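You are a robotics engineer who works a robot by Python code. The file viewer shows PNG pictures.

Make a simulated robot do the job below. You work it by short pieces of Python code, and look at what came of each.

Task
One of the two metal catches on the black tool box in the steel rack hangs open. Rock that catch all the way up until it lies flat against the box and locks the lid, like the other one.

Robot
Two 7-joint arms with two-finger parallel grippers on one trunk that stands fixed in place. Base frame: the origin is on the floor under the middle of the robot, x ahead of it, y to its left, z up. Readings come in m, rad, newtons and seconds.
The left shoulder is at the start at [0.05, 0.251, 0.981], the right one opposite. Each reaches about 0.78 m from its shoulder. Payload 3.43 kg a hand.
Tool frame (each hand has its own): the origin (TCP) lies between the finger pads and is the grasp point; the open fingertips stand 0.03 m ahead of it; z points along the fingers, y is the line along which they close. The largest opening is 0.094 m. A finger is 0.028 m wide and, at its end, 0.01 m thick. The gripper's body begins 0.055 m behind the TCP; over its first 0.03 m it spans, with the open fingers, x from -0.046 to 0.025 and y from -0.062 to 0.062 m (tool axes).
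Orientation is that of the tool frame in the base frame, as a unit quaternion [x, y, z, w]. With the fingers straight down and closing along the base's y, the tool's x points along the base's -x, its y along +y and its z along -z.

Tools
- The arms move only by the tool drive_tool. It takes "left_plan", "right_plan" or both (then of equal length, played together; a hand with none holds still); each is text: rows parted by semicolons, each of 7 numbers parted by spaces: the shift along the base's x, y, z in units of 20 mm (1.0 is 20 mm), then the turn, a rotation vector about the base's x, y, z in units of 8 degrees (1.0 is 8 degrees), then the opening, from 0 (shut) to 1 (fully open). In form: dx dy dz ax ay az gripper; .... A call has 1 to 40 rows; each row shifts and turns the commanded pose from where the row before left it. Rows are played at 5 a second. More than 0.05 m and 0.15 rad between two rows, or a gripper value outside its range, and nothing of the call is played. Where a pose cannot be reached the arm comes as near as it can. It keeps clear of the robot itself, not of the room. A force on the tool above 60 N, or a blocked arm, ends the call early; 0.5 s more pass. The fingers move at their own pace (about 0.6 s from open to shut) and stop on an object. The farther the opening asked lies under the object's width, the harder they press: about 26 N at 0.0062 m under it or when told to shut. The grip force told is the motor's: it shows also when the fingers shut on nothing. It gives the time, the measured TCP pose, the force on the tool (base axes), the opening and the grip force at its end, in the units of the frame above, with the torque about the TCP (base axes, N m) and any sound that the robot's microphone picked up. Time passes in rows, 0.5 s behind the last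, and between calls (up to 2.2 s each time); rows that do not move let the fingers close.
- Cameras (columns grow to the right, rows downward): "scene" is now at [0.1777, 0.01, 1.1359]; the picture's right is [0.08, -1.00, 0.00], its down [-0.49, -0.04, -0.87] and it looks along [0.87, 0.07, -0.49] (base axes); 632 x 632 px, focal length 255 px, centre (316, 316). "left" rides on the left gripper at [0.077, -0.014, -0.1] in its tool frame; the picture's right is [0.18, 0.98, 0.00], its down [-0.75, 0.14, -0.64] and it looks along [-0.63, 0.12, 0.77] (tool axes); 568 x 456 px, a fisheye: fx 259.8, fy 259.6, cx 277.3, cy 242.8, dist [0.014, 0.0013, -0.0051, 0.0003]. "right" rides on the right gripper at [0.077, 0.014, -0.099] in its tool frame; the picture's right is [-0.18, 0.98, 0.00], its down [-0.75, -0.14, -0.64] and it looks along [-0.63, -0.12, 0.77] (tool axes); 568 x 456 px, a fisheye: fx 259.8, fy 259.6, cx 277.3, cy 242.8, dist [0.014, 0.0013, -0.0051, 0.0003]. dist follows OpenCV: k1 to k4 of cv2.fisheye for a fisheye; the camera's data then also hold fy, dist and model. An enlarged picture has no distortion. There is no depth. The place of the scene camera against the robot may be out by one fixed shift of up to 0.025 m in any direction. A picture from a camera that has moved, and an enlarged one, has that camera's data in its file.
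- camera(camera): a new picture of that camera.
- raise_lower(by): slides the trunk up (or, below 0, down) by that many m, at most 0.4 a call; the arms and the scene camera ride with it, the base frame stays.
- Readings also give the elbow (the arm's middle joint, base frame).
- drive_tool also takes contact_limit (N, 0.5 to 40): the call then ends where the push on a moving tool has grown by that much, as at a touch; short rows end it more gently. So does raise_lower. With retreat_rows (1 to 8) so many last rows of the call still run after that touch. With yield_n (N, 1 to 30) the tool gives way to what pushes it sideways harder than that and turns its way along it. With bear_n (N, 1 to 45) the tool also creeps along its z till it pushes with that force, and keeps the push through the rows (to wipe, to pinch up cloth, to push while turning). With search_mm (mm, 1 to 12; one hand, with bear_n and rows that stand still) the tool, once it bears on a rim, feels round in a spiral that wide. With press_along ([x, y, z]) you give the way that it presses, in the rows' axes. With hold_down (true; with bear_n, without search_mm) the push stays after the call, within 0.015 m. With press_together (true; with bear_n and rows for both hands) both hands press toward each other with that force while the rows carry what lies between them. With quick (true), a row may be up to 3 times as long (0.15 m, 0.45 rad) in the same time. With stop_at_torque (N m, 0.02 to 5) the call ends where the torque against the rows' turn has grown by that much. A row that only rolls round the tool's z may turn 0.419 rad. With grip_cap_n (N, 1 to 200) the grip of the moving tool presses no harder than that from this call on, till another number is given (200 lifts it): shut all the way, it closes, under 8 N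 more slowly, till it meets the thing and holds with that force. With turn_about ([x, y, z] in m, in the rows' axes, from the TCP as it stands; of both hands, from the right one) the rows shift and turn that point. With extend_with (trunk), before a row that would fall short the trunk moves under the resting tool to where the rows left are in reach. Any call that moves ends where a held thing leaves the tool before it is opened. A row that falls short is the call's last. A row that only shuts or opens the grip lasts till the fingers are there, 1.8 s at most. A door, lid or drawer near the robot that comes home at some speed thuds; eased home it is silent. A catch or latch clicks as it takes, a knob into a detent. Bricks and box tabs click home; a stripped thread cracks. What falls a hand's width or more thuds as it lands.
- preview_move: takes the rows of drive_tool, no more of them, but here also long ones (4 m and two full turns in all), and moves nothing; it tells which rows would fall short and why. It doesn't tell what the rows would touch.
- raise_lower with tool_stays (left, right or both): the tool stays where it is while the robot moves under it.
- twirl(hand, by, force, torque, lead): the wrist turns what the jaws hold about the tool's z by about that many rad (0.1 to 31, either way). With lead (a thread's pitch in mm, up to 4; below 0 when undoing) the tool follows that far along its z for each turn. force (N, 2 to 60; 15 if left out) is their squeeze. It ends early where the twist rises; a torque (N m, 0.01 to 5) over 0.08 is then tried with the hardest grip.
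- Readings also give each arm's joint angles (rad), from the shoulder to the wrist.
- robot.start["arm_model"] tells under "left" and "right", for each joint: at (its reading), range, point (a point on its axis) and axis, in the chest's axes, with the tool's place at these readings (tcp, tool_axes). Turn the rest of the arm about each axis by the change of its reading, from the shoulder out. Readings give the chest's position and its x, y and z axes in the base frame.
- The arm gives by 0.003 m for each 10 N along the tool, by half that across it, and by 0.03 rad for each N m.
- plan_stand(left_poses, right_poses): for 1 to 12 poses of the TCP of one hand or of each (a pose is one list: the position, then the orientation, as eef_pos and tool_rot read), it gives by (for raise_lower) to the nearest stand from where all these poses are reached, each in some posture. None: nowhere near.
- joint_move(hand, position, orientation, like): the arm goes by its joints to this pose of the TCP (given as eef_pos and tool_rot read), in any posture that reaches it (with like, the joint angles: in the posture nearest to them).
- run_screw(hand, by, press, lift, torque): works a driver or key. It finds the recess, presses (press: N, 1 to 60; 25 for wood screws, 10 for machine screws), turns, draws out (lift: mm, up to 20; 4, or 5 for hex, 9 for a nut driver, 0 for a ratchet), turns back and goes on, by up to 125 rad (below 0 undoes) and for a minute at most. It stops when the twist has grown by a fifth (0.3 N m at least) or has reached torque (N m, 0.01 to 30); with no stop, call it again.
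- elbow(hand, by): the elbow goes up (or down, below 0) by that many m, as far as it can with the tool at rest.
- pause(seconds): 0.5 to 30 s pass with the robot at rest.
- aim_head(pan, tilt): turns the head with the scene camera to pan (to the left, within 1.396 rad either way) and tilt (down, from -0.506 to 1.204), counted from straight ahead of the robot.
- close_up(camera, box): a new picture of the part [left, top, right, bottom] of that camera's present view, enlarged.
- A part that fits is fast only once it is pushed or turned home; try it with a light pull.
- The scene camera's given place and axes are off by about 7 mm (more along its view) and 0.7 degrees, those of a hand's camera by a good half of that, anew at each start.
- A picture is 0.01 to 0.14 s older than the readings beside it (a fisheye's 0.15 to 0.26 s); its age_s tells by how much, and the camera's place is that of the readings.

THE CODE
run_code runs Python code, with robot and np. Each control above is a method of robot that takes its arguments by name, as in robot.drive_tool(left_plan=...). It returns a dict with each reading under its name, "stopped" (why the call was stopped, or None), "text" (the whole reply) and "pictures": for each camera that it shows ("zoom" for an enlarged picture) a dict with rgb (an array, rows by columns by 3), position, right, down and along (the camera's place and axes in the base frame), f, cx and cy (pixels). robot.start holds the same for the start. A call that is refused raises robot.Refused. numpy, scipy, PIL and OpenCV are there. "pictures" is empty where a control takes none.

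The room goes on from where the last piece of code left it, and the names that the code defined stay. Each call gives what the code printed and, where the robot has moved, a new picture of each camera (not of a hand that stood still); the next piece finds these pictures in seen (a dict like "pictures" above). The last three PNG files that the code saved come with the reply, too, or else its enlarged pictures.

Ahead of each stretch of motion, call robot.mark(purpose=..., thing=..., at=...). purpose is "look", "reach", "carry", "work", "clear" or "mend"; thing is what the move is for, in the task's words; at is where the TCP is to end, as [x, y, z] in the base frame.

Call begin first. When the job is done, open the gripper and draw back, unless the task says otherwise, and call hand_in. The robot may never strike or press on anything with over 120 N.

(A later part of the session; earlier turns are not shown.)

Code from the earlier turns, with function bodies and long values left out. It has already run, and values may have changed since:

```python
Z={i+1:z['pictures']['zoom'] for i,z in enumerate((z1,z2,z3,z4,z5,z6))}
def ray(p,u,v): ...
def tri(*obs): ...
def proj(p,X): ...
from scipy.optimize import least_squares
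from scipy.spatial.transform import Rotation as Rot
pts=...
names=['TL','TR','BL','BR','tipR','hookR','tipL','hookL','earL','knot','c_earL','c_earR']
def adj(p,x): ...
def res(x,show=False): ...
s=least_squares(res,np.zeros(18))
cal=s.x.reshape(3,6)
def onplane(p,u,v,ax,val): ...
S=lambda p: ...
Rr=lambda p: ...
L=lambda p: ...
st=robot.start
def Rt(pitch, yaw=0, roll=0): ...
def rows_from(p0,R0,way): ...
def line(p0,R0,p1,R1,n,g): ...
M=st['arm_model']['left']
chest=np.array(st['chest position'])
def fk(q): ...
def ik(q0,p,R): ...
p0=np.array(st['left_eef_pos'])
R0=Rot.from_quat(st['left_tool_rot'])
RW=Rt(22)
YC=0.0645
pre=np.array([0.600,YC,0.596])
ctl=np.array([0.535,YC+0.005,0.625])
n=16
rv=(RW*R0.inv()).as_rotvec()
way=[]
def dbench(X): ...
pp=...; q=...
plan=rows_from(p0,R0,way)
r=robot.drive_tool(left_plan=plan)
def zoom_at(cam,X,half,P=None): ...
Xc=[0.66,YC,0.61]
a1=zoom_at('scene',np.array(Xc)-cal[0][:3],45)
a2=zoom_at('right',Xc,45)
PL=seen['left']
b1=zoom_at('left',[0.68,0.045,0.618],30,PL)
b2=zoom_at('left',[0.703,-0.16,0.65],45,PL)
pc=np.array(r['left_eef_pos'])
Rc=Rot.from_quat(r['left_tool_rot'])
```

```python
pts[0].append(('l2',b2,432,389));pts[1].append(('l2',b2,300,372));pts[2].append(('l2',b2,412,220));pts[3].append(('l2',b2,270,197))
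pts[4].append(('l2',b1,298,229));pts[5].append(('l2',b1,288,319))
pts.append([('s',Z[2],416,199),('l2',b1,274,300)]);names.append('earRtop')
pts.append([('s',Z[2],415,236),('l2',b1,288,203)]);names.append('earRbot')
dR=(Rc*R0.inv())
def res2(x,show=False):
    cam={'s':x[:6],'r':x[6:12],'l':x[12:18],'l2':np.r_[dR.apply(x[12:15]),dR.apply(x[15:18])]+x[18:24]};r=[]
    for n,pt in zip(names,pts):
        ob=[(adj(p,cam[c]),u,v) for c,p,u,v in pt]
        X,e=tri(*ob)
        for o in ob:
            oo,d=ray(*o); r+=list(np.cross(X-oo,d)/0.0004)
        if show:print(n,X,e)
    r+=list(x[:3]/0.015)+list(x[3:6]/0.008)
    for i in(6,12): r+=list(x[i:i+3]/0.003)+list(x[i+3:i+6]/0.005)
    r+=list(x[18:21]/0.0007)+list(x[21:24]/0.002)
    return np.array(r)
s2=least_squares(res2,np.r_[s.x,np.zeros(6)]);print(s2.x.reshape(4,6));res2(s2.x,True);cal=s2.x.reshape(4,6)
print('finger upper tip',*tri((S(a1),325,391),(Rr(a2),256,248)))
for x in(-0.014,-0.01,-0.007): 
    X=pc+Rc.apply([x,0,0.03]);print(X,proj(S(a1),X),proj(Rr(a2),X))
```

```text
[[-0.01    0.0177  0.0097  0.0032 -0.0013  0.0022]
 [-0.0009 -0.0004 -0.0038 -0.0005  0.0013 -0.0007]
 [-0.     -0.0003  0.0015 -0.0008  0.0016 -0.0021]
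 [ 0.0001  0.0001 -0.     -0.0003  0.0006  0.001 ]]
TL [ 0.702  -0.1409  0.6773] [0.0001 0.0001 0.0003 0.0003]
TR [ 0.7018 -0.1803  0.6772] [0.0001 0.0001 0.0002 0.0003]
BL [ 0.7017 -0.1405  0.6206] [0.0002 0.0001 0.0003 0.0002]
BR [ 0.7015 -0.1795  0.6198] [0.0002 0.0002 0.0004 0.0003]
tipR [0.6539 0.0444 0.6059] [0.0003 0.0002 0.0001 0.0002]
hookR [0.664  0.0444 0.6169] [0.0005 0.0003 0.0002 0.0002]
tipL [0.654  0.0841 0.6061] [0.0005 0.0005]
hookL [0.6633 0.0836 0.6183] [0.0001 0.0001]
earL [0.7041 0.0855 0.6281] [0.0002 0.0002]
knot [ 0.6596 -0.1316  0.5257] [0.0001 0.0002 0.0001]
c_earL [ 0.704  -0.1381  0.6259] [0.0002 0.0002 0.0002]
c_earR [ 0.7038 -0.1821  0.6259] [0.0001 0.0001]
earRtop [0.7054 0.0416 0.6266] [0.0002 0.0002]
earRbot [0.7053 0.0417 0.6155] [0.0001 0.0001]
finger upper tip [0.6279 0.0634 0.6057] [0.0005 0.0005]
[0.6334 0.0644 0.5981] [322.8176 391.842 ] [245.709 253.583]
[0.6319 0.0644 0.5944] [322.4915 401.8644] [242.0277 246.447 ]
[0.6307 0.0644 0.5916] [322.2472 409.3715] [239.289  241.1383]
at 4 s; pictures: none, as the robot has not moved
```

```python
H=np.array([0.709,YC,0.621]);off=RW.apply([-0.013,0,0.03])
def K(th,rr=0.043):
    t=np.radians(th);return H+rr*np.array([-np.sin(t),0,np.cos(t)])+0.007*np.array([-np.cos(t),0,-np.sin(t)])
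cmd=pre.copy()
under=np.array([0.668,YC,0.592])-off
w=[(cmd+(under-cmd)*t,RW,0) for t in(0.2,0.5,0.8,1)]
robot.mark(purpose='reach',thing='underside of the open catch',at=under.tolist())
r=robot.drive_tool(left_plan=rows_from(cmd,RW,w));cmd=under
print(r['stopped'],r['left_eef_pos'],r['left_ft_force'])
if r['stopped'] is None and np.linalg.norm(r['left_ft_force'])<3:
    w=[(np.array([0.668,YC,0.599])-off,RW,0)]+[(K(th)-off,RW,0) for th in range(100,19,-10)]
    robot.mark(purpose='work',thing='open catch: rock it up against the box',at=(K(0)-off).tolist())
    r=robot.drive_tool(left_plan=rows_from(cmd,RW,w),contact_limit=8);cmd=w[-1][0]
    print(cmd,r['text'])
Xc=[0.69,YC,0.65]
a1=zoom_at('scene',np.array(Xc)-cal[0][:3],40);a2=zoom_at('right',Xc,40)
```

```text
None [0.6346, 0.0636, 0.5924] [-0.9, 0.3, -0.6]
[0.655  0.0645 0.6582] time_s: 8.3
left_eef_pos: [0.6557, 0.0646, 0.6599]
left_tool_rot: [0.0, 0.83, 0.0, 0.558]
left_ft_force: [-0.9, -0.1, 0.1]
left_torque: [-0.04, 0.0, 0.0]
left_gripper_width: 0.0
left_gripper_force: 20.1
left_joint angles: [1.079, 0.141, -1.637, 1.023, -0.148, -0.892, 1.731]
left_elbow: [0.3093, 0.2741, 0.839]
right_eef_pos: [0.5191, -0.1717, 0.911]
right_tool_rot: [0.0, 1.0, 0.0, -0.001]
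right_ft_force: [0.1, 0.2, 0.3]
right_torque: [0.0, 0.01, 0.0]
right_gripper_width: 0.094
right_gripper_force: 0.1
right_joint angles: [1.614, 0.443, -1.225, 1.299, -1.632, 1.932, -2.29]
right_elbow: [0.326, -0.3612, 0.9984]
left joints allow a turn about the tool's z of: [5.236, -2.094]
trunk travel left (down, up): [-0.197, 0.235]
chest position: [-0.0006, -0.0006, 0.9811]
chest axes: [[1.0, 0.0, 0.0], [0.0, 1.0, 0.0], [0.0, 0.0, 1.0]]
head pan, tilt: [0.084, 0.51]
at 8 s; pictures: scene, left, 038_zoom.png, 040_zoom.png
```

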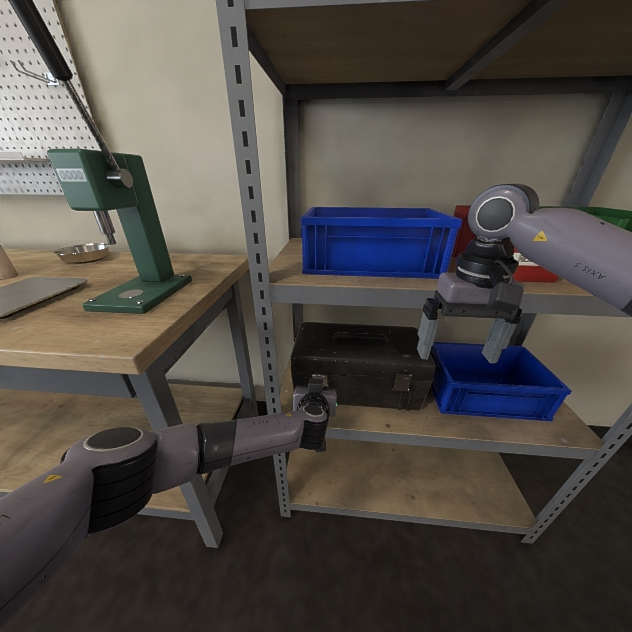

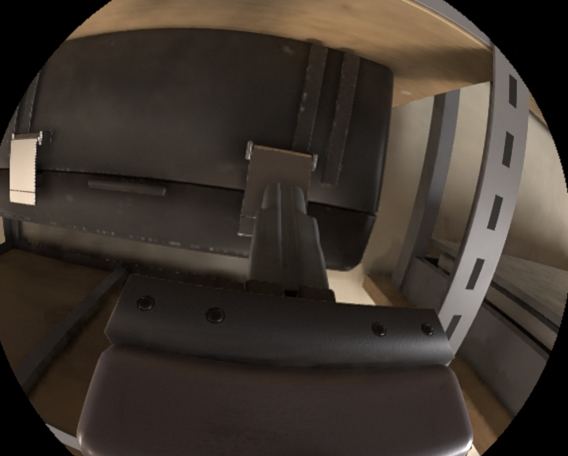

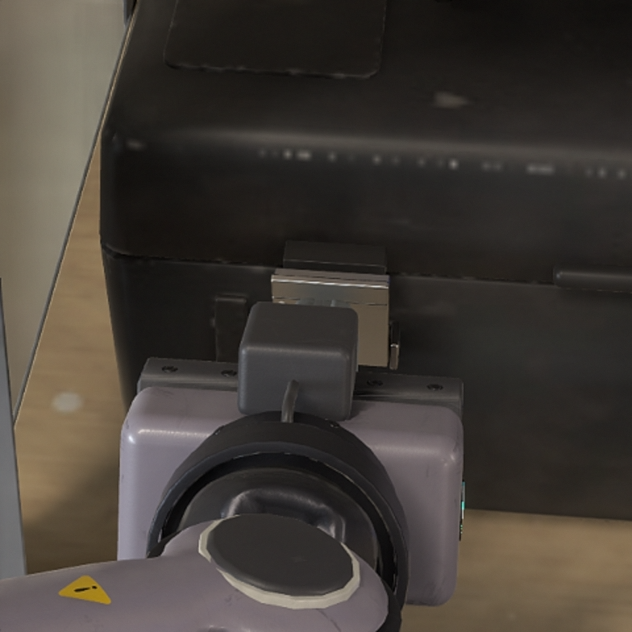

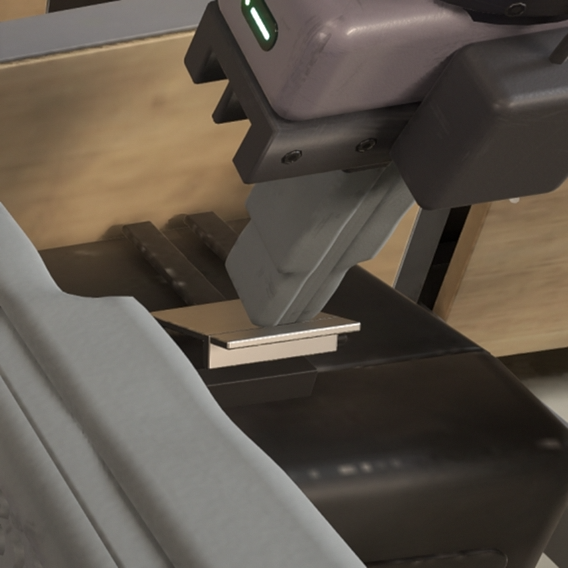

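```python
goal=np.array([0.677,YC,0.6625])
w=[(np.array([x,YC,min(0.6625,cmd[2]+(x-cmd[0])*0.33)]),RW,0) for x in (0.658,0.661,0.6635,0.666,0.668,0.670,0.6715,0.673,0.6745,0.676,0.677)]
robot.mark(purpose='work',thing='catch: press it flat until it locks the lid',at=[0.672,YC,0.6625])
r=robot.drive_tool(left_plan=rows_from(cmd,RW,w),contact_limit=15)
print(r['text'])
a1=zoom_at('scene',np.array(Xc)-cal[0][:3],40);a2=zoom_at('right',Xc,40);a3=zoom_at('left',[0.703,YC-0.01,0.65],70)
```

```text
time_s: 10.9
left_eef_pos: [0.6759, 0.0633, 0.6636]
left_tool_rot: [-0.001, 0.83, 0.0, 0.558]
left_ft_force: [-2.9, 0.6, 0.5]
left_torque: [0.0, 0.0, -0.01]
left_gripper_width: 0.0
left_gripper_force: 20.1
left_joint angles: [1.093, 0.087, -1.62, 0.89, -0.131, -0.812, 1.71]
left_elbow: [0.3129, 0.2555, 0.844]
right_eef_pos: [0.5189, -0.1716, 0.9111]
right_tool_rot: [0.0, 1.0, 0.0, -0.001]
right_ft_force: [-0.4, 0.4, -0.1]
right_torque: [0.02, 0.01, 0.0]
right_gripper_width: 0.094
right_gripper_force: 0.0
right_joint angles: [1.614, 0.443, -1.225, 1.299, -1.632, 1.932, -2.29]
right_elbow: [0.326, -0.3612, 0.9984]
left joints allow a turn about the tool's z of: [5.236, -2.094]
trunk travel left (down, up): [-0.197, 0.235]
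chest position: [-0.0008, -0.0006, 0.9811]
chest axes: [[1.0, 0.0, 0.0002], [0.0, 1.0, -0.0001], [-0.0002, 0.0001, 1.0]]
head pan, tilt: [0.084, 0.51]
heard: click
at 11 s; pictures: scene, left, 044_zoom.png, 046_zoom.png, 048_zoom.png
```

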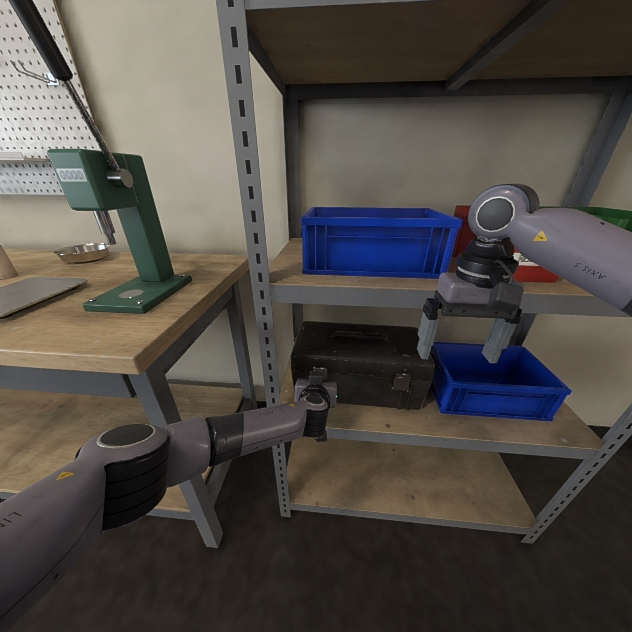

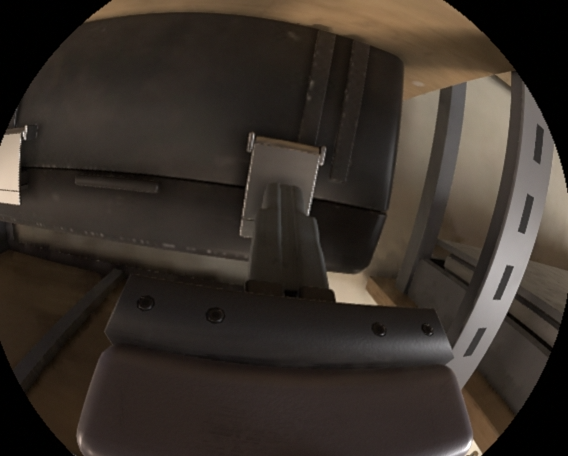

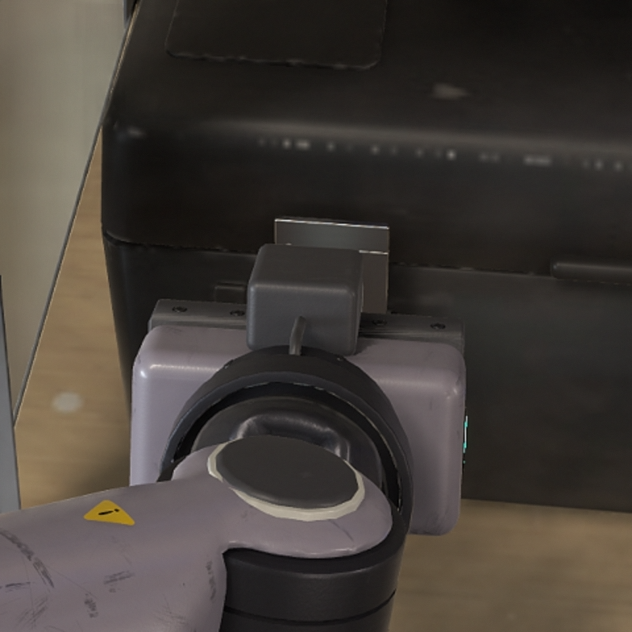

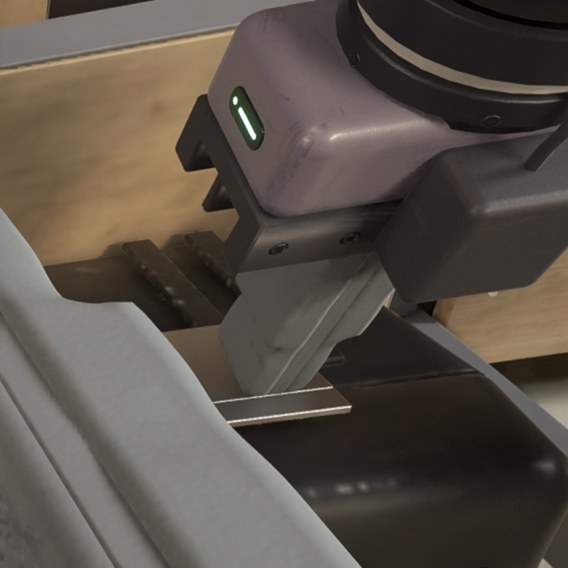

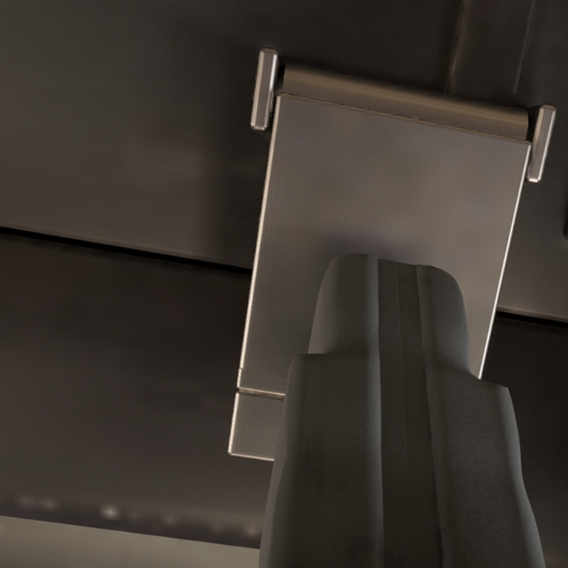

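```python
L2=lambda p:adj(p,np.r_[dR.apply(cal[2][:3]),dR.apply(cal[2][3:])]+cal[3])
print('TL',*tri((S(a1),275,218),(Rr(a2),350,408)))
print('TR',*tri((S(a1),388,227),(L2(a3),230,454)))
BR=onplane(L2(a3),280,95,2,0.6202);BL=onplane(L2(a3),531,143,2,0.6202);print(BR,BL,np.linalg.norm(BR-BL))
print('TR by height',onplane(L2(a3),230,454,2,0.6772))
print('ears',onplane(L2(a3),259,128,2,0.6266),onplane(L2(a3),268,50,2,0.6155))
c1=robot.close_up(camera='scene',box=[280,310,445,425])
c2=robot.close_up(camera='scene',box=[378,360,428,410])
```

```text
TL [0.7089 0.0847 0.6791] [0.0001 0.0001]
TR [0.7096 0.0462 0.6774] [0.0009 0.0009]
[0.7109 0.0473 0.6202] [0.712  0.0873 0.6202] 0.039974318757754486
TR by height [0.7087 0.0471 0.6772]
ears [0.6729 0.0464 0.6266] [0.6991 0.0452 0.6155]
at 11 s; pictures: 050_zoom.png, 051_zoom.png
```

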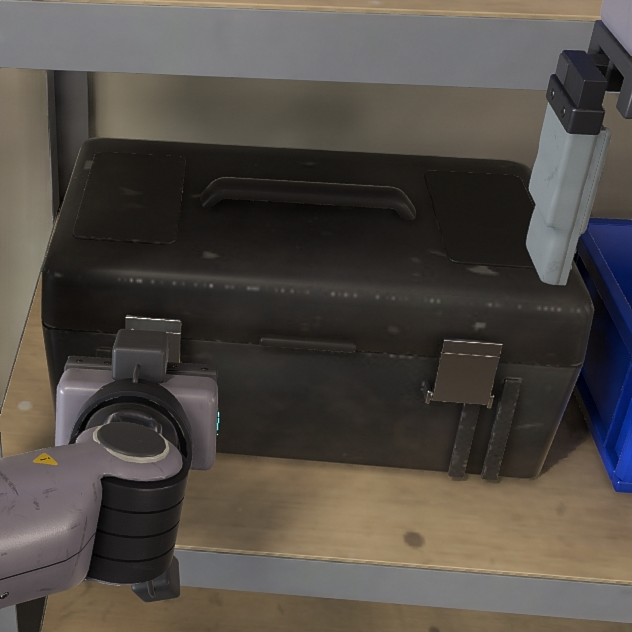

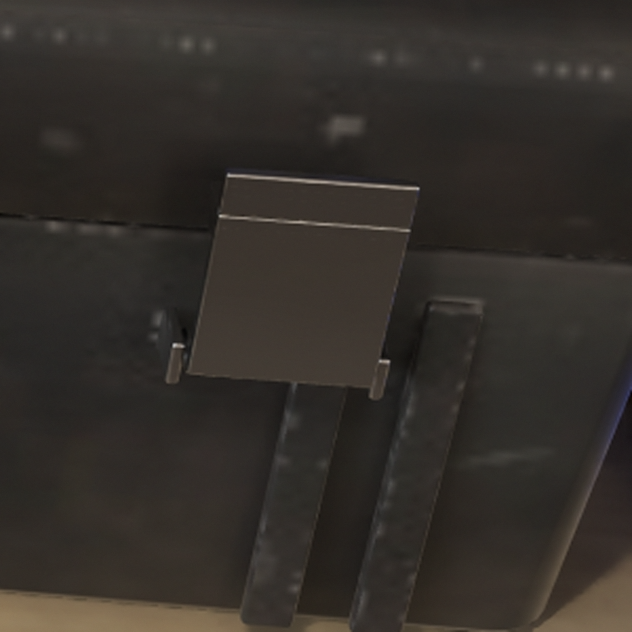

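```python
cmd=goal.copy();back=np.array([0.570,YC,0.668])
n=8;w=[]
for i in range(1,n+1):
    t=i/n;s_=t*t*(3-2*t);w.append((cmd+(back-cmd)*s_,RW,float(np.clip((i-2)/4,0,1))))
robot.mark(purpose='clear',thing='closed catch of the black tool box',at=back.tolist())
r=robot.drive_tool(left_plan=rows_from(cmd,RW,w));print(r['text'])
d1=robot.close_up(camera='scene',box=[280,310,445,425])['pictures']['zoom']
d2=robot.close_up(camera='scene',box=[295,355,345,405])['pictures']['zoom']
d3=zoom_at('left',[0.709,YC,0.65],45)
```

```text
time_s: 13.0
left_eef_pos: [0.5711, 0.0639, 0.6682]
left_tool_rot: [0.001, 0.83, -0.001, 0.558]
left_ft_force: [-0.9, 1.1, 1.0]
left_torque: [-0.01, -0.01, -0.02]
left_gripper_width: 0.0936
left_gripper_force: 0.1
left_joint angles: [1.03, 0.304, -1.667, 1.475, -0.197, -1.19, 1.737]
left_elbow: [0.2957, 0.3196, 0.8311]
right_eef_pos: [0.5191, -0.1717, 0.911]
right_tool_rot: [0.0, 1.0, 0.0, -0.001]
right_ft_force: [0.0, 0.1, -0.2]
right_torque: [-0.01, 0.02, -0.01]
right_gripper_width: 0.094
right_gripper_force: 0.1
right_joint angles: [1.613, 0.443, -1.225, 1.3, -1.634, 1.93, -2.29]
right_elbow: [0.326, -0.3612, 0.9984]
left joints allow a turn about the tool's z of: [5.411, -2.094]
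trunk travel left (down, up): [-0.197, 0.235]
chest position: [-0.0002, -0.0001, 0.9809]
chest axes: [[1.0, 0.0, 0.0], [0.0, 1.0, 0.0], [0.0, 0.0, 1.0]]
head pan, tilt: [0.084, 0.51]
at 13 s; pictures: scene, left, 053_zoom.png, 054_zoom.png, 056_zoom.png
```

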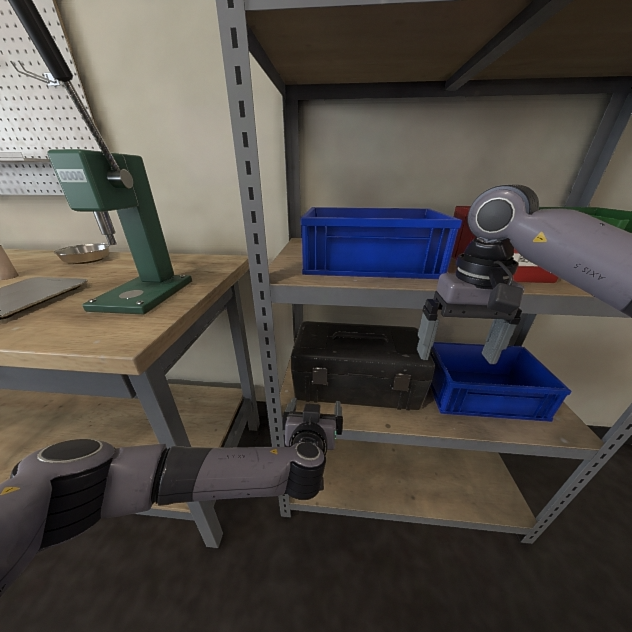

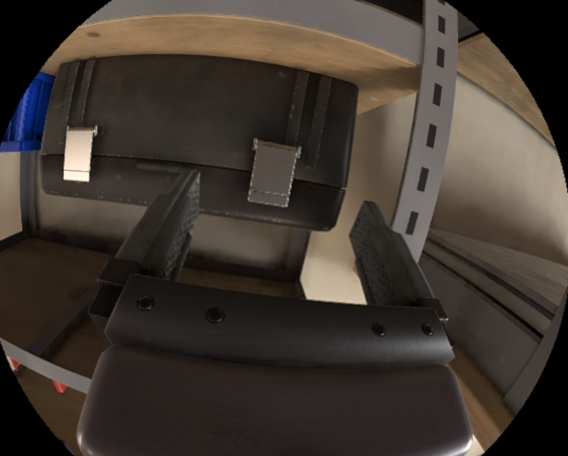

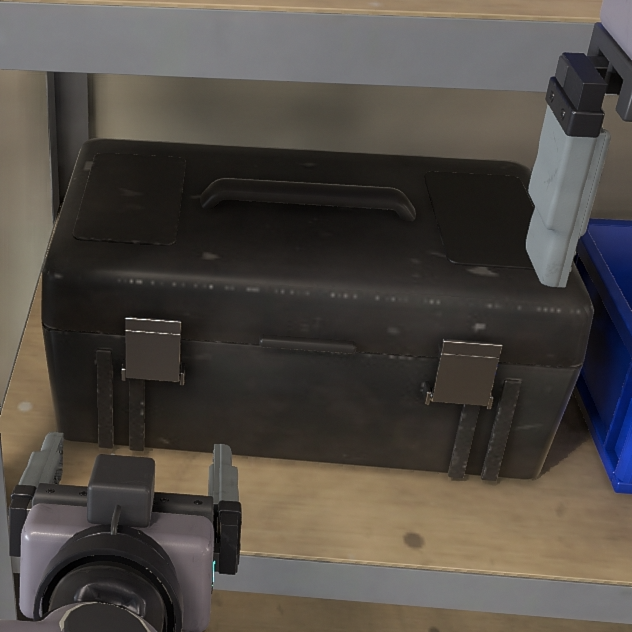

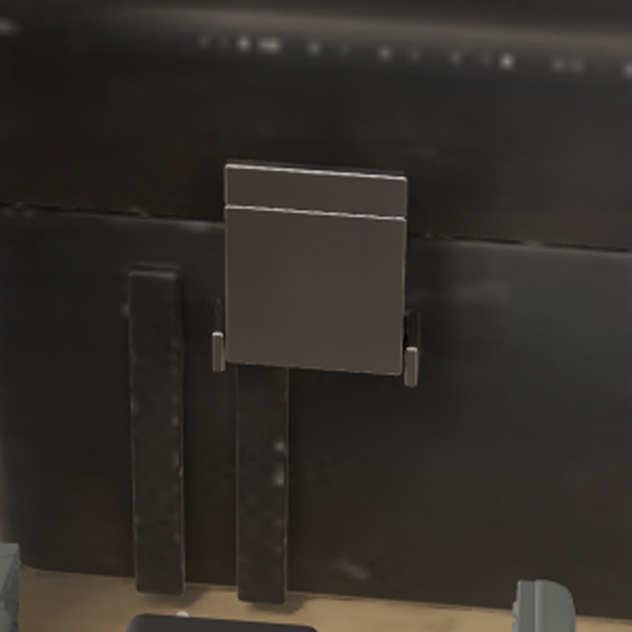

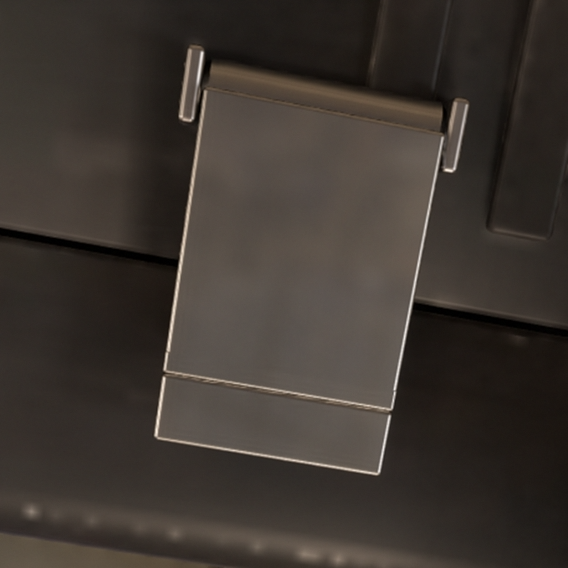

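```python
Q={k:tri((S(d2),*a),(L2(d3),*b)) for k,(a,b) in dict(TL=[(226,165),(379,474)],TR=[(406,178),(156,437)],BL=[(227,361),(443,134)],BR=[(401,374),(206,89)]).items()}
for k,v in Q.items():print(k,*v)
v=(Q['TL'][0]+Q['TR'][0]-Q['BL'][0]-Q['BR'][0])/2
print('tilt from vertical, deg',np.degrees(np.arctan2(-v[0],v[2])))
```

```text
TL [0.7114 0.0846 0.6764] [0.0001 0.0001]
TR [0.7108 0.0452 0.6761] [0. 0.]
BL [0.7107 0.0848 0.6194] [0.0001 0.0001]
BR [0.7099 0.0454 0.6193] [0.0001 0.0001]
tilt from vertical, deg -0.7694023888598356
at 13 s; pictures: none, as the robot has not moved
```

Request:
hand_in()

```text
Handed in.
```

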